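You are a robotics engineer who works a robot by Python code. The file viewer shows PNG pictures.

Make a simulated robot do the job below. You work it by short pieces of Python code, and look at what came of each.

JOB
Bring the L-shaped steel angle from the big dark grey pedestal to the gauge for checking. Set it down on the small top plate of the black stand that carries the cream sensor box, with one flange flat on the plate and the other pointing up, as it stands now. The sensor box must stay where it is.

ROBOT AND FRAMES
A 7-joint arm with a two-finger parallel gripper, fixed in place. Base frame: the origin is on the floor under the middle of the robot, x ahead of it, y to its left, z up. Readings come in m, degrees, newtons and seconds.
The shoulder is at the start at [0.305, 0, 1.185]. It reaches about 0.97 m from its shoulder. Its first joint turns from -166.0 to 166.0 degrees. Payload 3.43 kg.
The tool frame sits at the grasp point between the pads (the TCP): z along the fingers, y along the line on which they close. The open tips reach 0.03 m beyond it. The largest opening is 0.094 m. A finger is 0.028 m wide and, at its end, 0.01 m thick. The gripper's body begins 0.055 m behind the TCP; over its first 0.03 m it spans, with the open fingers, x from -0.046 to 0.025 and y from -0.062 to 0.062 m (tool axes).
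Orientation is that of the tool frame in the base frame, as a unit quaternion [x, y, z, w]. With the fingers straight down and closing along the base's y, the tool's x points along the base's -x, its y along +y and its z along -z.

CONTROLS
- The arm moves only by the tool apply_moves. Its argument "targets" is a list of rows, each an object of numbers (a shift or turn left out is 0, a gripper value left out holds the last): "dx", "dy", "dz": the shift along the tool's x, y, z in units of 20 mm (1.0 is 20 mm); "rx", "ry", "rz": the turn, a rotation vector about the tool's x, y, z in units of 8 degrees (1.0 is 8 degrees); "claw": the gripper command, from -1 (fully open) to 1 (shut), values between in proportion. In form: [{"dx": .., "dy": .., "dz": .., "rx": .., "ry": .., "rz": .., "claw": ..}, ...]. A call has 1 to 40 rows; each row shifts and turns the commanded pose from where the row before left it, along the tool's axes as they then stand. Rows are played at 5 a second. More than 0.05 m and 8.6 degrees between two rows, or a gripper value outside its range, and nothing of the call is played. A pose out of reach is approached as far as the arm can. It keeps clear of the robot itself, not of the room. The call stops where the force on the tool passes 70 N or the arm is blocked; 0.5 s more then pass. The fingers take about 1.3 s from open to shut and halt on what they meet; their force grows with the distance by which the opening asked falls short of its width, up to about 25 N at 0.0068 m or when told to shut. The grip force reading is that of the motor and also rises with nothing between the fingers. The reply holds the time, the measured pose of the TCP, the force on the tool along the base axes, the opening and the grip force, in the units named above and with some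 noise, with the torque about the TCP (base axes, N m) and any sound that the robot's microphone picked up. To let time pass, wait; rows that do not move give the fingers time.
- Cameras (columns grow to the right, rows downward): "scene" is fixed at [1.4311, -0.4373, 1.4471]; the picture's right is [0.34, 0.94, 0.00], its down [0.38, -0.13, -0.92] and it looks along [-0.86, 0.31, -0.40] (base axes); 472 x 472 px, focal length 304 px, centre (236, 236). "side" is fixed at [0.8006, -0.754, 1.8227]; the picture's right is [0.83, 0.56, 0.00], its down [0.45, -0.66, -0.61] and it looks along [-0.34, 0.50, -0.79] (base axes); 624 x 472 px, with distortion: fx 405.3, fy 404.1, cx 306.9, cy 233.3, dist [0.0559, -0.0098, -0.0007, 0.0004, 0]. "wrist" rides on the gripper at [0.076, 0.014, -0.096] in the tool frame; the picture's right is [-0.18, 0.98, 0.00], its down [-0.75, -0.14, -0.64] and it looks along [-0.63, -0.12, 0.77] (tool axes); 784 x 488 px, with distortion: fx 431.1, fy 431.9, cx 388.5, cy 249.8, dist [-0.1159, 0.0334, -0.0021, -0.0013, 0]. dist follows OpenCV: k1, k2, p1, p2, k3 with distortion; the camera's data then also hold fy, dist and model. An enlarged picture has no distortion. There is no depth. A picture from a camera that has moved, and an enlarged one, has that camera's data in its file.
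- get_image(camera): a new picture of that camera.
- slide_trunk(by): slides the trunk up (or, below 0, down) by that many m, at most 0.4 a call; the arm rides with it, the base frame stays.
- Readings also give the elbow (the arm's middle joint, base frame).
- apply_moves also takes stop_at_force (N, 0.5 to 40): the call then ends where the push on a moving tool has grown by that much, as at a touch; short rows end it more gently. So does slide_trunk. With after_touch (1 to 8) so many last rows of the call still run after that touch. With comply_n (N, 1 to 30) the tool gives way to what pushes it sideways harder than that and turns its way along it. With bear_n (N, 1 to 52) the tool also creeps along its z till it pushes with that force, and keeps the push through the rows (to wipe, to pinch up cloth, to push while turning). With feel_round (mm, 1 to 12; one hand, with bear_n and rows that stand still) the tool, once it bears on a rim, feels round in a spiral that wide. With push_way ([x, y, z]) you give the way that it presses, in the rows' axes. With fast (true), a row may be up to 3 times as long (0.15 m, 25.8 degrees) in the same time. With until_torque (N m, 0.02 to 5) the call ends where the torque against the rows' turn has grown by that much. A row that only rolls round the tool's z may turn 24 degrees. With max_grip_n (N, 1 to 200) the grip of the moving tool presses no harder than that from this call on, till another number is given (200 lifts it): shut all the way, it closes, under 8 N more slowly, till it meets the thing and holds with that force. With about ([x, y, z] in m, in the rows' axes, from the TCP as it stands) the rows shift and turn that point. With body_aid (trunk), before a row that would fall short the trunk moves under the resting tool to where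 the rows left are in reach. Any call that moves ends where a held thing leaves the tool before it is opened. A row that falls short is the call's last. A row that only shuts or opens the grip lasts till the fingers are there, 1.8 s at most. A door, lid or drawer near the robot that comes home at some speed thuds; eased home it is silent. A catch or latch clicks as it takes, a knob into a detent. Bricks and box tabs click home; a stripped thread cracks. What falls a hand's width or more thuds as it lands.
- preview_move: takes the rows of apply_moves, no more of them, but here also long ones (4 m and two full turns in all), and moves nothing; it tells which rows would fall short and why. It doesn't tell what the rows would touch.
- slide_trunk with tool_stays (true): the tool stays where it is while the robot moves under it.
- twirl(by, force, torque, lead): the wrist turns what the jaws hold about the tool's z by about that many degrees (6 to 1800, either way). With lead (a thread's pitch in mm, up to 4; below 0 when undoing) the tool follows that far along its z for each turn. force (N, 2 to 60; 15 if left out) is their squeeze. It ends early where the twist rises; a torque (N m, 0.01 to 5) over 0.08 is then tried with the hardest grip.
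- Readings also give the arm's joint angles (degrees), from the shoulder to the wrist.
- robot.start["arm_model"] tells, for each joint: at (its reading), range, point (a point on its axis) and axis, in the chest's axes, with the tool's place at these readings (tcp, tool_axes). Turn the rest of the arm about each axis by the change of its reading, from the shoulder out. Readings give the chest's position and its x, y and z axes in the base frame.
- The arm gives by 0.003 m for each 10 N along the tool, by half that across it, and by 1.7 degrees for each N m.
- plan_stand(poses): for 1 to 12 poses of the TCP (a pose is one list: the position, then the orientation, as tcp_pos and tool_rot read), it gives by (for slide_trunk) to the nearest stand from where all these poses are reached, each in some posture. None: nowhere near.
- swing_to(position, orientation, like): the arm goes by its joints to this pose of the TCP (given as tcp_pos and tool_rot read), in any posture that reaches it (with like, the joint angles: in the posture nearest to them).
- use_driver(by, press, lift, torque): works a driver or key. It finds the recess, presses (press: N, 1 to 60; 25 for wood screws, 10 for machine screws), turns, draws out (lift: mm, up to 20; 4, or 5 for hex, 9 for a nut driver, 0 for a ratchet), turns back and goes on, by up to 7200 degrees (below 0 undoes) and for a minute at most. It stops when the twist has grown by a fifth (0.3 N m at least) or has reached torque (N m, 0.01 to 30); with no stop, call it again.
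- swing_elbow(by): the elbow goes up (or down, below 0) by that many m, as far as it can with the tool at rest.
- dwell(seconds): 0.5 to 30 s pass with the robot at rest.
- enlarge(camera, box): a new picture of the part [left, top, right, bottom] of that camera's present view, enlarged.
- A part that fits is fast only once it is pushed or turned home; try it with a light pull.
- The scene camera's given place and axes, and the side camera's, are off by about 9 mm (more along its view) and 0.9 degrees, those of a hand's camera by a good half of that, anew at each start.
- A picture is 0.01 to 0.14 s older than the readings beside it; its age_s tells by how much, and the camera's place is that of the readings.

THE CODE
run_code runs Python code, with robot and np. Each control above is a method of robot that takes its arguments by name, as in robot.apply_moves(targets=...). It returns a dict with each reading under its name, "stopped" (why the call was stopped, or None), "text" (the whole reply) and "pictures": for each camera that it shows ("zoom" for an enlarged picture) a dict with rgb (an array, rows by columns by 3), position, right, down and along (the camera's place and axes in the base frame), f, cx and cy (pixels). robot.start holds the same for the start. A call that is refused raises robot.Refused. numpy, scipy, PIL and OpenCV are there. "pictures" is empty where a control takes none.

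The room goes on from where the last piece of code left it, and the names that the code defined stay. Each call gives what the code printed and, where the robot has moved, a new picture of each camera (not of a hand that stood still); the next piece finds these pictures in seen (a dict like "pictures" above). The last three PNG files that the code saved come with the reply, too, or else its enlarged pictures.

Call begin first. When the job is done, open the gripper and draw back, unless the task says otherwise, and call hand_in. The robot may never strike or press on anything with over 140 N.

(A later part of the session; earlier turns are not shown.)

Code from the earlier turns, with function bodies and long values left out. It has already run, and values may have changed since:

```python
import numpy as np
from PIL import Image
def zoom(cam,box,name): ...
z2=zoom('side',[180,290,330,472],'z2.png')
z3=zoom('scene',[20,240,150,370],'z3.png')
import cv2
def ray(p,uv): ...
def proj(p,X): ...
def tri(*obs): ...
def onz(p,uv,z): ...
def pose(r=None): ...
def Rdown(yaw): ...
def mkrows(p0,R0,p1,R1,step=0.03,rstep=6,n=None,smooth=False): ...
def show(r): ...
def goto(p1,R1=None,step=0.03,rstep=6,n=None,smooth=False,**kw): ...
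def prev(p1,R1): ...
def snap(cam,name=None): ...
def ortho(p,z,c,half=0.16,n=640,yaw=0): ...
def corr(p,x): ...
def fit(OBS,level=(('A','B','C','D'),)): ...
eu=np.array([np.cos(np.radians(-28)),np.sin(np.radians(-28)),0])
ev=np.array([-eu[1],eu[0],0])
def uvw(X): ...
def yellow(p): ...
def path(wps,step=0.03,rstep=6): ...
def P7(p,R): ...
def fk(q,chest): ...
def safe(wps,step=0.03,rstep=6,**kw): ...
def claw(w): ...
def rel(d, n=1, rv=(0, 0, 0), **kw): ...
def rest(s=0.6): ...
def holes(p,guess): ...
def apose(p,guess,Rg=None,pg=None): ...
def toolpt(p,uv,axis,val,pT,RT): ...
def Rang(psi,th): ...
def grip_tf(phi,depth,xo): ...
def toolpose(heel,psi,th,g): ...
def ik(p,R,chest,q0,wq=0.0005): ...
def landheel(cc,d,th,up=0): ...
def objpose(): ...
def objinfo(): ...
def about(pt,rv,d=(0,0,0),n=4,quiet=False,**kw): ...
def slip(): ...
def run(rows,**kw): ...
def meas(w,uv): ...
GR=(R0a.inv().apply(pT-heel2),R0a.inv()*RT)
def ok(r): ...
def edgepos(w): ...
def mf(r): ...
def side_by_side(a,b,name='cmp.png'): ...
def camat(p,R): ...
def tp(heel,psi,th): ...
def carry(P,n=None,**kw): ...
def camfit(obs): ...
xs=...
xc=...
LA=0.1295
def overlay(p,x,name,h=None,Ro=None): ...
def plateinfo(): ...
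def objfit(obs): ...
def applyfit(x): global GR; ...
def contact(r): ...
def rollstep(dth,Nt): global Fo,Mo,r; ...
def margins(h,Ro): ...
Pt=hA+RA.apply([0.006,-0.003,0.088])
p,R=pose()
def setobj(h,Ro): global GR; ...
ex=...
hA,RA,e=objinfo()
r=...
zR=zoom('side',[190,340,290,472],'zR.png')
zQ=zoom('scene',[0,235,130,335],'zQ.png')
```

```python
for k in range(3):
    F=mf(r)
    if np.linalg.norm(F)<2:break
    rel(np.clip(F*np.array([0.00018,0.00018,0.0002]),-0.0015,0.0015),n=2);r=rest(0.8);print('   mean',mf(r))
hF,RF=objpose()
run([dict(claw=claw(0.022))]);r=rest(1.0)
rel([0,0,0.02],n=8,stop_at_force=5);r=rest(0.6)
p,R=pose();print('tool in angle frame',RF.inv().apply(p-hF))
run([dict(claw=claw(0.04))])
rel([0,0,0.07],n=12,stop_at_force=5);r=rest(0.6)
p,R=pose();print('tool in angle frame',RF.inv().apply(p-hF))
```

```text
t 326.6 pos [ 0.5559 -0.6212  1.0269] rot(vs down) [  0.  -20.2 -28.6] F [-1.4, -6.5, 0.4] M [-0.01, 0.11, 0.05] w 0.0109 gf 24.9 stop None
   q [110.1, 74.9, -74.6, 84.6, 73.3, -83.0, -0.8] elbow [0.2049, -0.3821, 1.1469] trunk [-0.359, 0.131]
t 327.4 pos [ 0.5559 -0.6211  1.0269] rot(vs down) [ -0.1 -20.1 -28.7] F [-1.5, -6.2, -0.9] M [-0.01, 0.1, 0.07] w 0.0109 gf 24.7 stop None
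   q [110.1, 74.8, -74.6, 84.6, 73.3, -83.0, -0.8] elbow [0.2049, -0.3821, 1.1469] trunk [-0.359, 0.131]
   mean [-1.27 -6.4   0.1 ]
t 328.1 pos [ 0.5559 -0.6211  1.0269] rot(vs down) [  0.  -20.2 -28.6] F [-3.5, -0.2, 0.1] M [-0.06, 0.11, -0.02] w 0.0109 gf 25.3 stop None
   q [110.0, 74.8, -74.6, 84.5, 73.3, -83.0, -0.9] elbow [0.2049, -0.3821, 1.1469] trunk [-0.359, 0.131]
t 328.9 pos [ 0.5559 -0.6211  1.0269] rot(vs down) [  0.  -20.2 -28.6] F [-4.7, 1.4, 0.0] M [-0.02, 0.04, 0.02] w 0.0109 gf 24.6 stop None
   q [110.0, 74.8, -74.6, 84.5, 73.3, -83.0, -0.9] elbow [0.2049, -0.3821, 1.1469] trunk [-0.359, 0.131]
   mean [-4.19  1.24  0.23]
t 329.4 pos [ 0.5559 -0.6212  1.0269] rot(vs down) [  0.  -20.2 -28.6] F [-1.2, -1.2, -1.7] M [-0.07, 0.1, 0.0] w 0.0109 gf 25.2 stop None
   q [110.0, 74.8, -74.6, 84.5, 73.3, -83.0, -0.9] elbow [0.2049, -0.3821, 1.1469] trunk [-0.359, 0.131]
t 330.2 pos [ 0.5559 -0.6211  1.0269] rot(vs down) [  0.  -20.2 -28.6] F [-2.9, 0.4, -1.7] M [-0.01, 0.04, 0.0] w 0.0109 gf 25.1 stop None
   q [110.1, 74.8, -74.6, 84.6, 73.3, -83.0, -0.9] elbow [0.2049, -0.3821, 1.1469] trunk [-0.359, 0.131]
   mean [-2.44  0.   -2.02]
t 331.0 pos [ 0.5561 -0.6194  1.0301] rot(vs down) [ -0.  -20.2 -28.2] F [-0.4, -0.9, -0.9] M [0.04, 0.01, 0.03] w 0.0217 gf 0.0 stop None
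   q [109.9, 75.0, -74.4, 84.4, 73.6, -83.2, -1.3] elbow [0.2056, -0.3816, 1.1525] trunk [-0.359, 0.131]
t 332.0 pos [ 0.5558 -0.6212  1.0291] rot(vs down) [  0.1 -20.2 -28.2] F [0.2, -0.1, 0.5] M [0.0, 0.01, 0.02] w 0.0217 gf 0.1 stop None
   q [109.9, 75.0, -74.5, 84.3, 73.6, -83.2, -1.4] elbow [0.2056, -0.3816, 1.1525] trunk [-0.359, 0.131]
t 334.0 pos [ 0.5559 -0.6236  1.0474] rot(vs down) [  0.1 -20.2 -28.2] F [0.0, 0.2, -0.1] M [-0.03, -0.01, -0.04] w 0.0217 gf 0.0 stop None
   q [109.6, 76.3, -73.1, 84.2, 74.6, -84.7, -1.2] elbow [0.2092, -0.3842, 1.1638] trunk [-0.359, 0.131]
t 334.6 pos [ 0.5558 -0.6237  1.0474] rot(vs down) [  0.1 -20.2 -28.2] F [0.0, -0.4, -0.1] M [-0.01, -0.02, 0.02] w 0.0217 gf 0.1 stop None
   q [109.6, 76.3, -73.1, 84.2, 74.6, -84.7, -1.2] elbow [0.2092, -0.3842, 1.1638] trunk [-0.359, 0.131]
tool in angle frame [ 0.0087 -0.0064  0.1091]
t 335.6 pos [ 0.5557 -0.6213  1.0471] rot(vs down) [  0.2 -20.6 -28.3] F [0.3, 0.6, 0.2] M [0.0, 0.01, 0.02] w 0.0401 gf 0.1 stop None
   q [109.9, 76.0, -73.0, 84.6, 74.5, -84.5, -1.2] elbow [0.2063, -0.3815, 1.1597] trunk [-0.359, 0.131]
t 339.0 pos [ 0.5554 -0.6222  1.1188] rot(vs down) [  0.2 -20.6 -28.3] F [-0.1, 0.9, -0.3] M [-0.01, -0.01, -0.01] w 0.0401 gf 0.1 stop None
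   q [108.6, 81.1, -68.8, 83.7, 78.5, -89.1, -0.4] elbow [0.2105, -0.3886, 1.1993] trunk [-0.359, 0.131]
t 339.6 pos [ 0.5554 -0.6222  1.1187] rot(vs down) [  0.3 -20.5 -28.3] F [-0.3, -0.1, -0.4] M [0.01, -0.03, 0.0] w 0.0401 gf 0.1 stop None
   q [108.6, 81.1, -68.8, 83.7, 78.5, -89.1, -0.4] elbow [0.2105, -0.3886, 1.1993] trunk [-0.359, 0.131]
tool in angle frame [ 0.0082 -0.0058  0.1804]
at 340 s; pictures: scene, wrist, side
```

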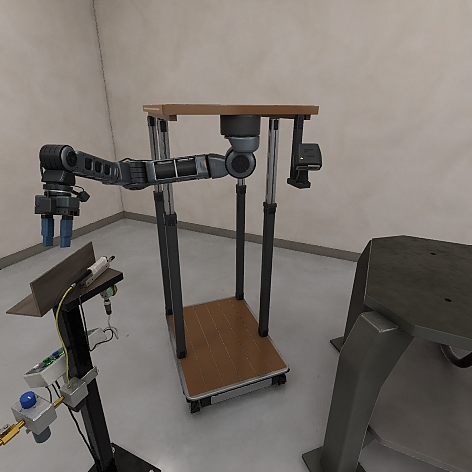

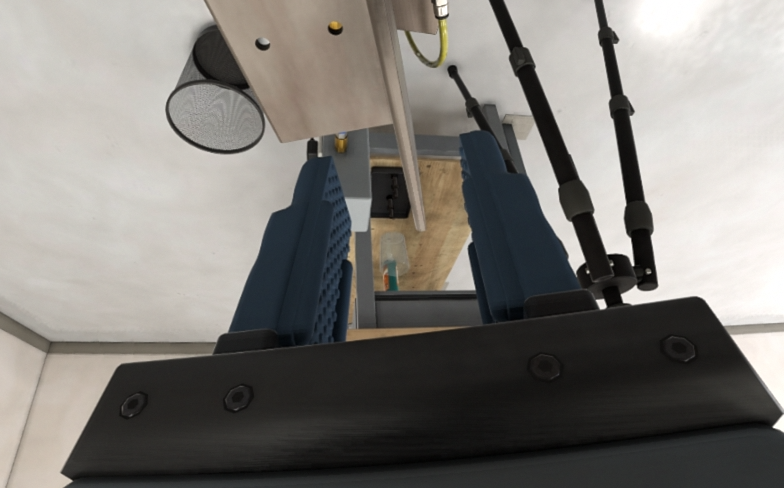

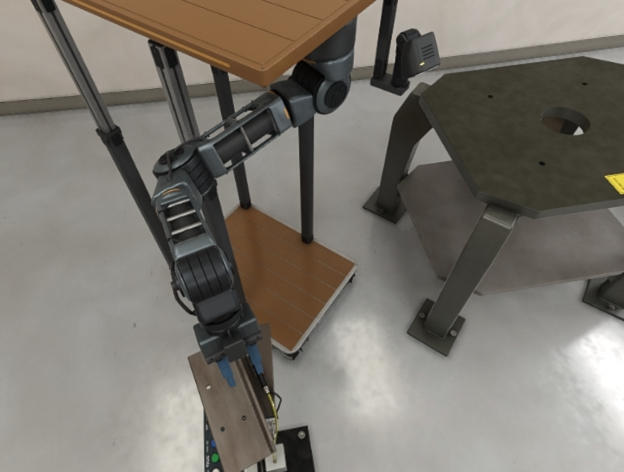

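```python
run([dict(claw=-1.0)])
r=safe([([0.555,-0.622,1.16],pose()[1]),([0.47,-0.56,1.16],Rdown(-28))],0.015,4)
rest(0.6)
zT=zoom('wrist',[180,0,620,335],'zT.png')
r=safe([([0.70,-0.33,1.16],Rdown(-28))],0.02,4)
rest(5)
e2=robot.enlarge(camera='side',box=[180,290,330,472])['pictures']['zoom']
e3=robot.enlarge(camera='scene',box=[20,240,150,370])['pictures']['zoom']
Image.fromarray(np.hstack([z2['rgb'],e2['rgb']])).save('s2.png')
Image.fromarray(np.hstack([z3['rgb'],e3['rgb']])).save('s3.png')
def shift(a,b,box):
    x0,y0,x1,y1=box;t=cv2.cvtColor(a['rgb'][y0:y1,x0:x1],cv2.COLOR_RGB2GRAY);s=cv2.cvtColor(b['rgb'][y0-15:y1+15,x0-15:x1+15],cv2.COLOR_RGB2GRAY)
    m=cv2.matchTemplate(s,t,cv2.TM_CCOEFF_NORMED);_,v,_,l=cv2.minMaxLoc(m);return (l[0]-15,l[1]-15),round(v,2)
print('sensor tip',shift(z3,e3,(305,52,350,100)),'sensor rear',shift(z3,e3,(225,135,270,175)),'side',shift(z2,e2,(236,35,275,85)),shift(z2,e2,(330,245,360,280)))
```

```text
t 340.7 pos [ 0.5567 -0.6212  1.1182] rot(vs down) [  0.2 -20.2 -28.3] F [-0.9, -0.5, 0.0] M [0.02, -0.01, 0.0] w 0.0941 gf 0.1 stop None
   q [108.4, 81.2, -68.8, 83.5, 78.6, -89.3, -0.4] elbow [0.2111, -0.39, 1.1999] trunk [-0.359, 0.131]
11 every row is in reach
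t 343.5 pos [ 0.4684 -0.5616  1.1606] rot(vs down) [  0.1  -0.2 -28.2] F [0.0, -0.2, 0.7] M [-0.02, 0.02, 0.0] w 0.0941 gf 0.1 stop None
   q [115.9, 97.3, -80.0, 89.2, 97.4, -99.8, 3.0] elbow [0.1663, -0.3795, 1.2992] trunk [-0.359, 0.131]
t 344.1 pos [ 0.4683 -0.5616  1.1604] rot(vs down) [  0.   -0.1 -28.2] F [0.2, -0.4, 0.3] M [0.0, 0.0, 0.02] w 0.0941 gf 0.1 stop None
   q [115.8, 97.3, -79.9, 89.2, 97.3, -99.8, 3.0] elbow [0.1674, -0.3747, 1.298] trunk [-0.359, 0.131]
17 every row is in reach
t 347.9 pos [ 0.7008 -0.3286  1.1623] rot(vs down) [  0.1   0.1 -27.9] F [-0.1, 0.0, -0.1] M [-0.01, 0.01, 0.0] w 0.0941 gf 0.1 stop None
   q [89.3, 99.6, -81.3, 105.1, 101.5, -95.7, 45.0] elbow [0.3496, -0.3967, 1.3233] trunk [-0.365, 0.125]
t 352.9 pos [ 0.7009 -0.329   1.1625] rot(vs down) [  0.1   0.  -27.9] F [0.1, 0.2, 0.2] M [0.0, 0.01, 0.03] w 0.0941 gf 0.1 stop None
   q [89.3, 99.6, -81.3, 105.0, 101.5, -95.7, 44.9] elbow [0.3502, -0.396, 1.3273] trunk [-0.365, 0.125]
sensor tip ((0, 0), 1.0) sensor rear ((0, 0), 0.95) side ((0, 0), 1.0) ((0, 0), 0.93)
at 353 s; pictures: scene, wrist, side, zT.png, s2.png, s3.png
```

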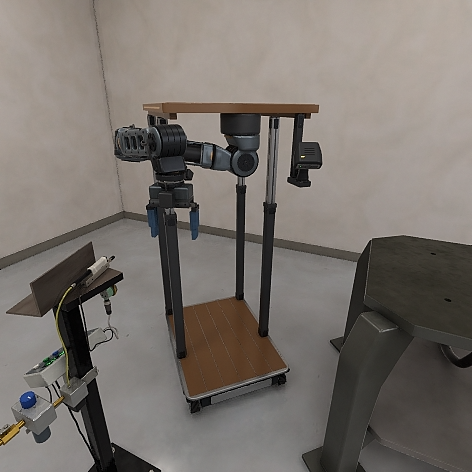

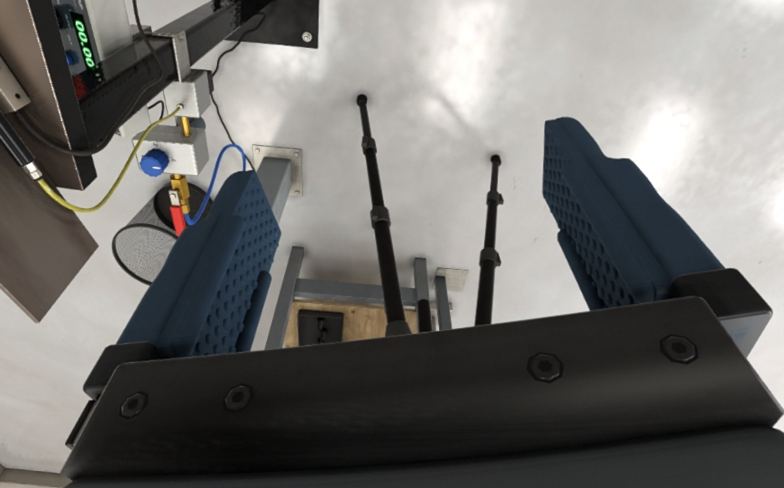

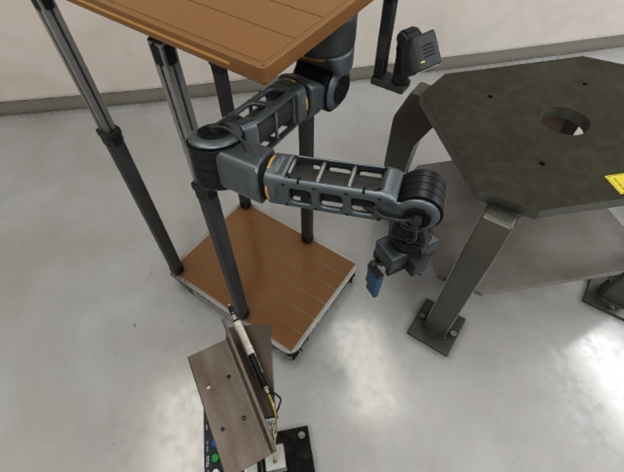

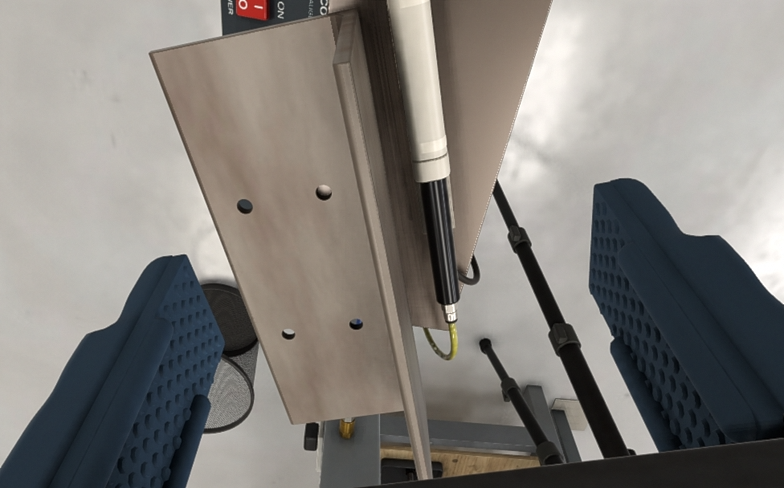

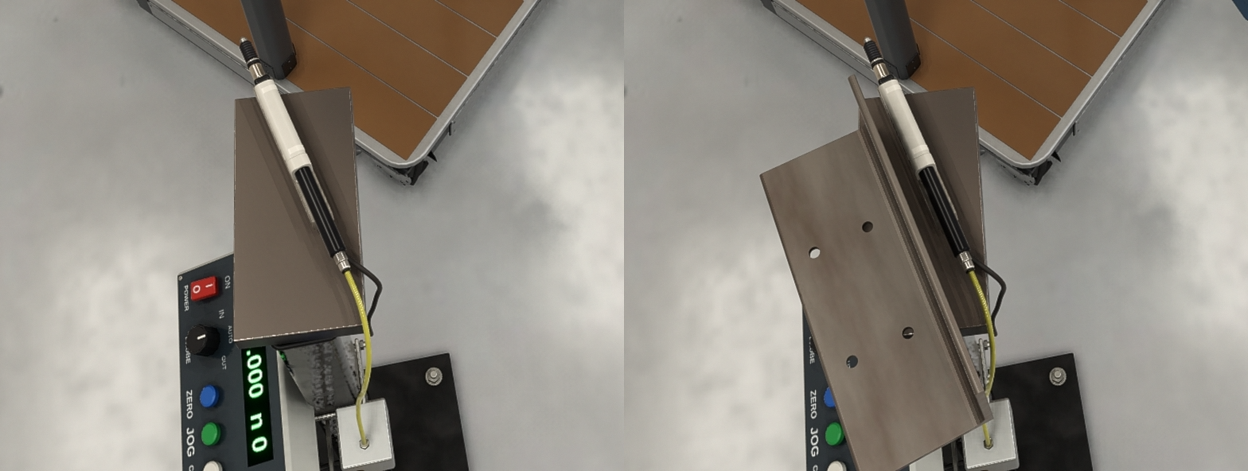

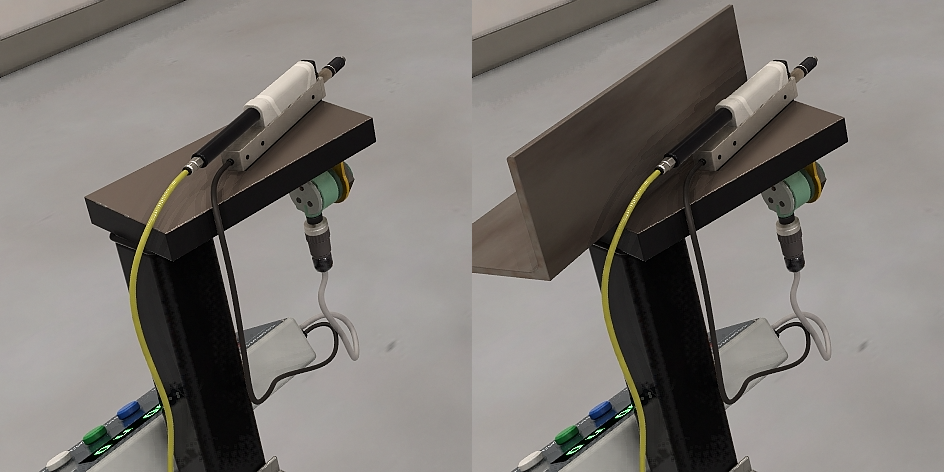

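Request:
hand_in()

```text
Handed in.
```

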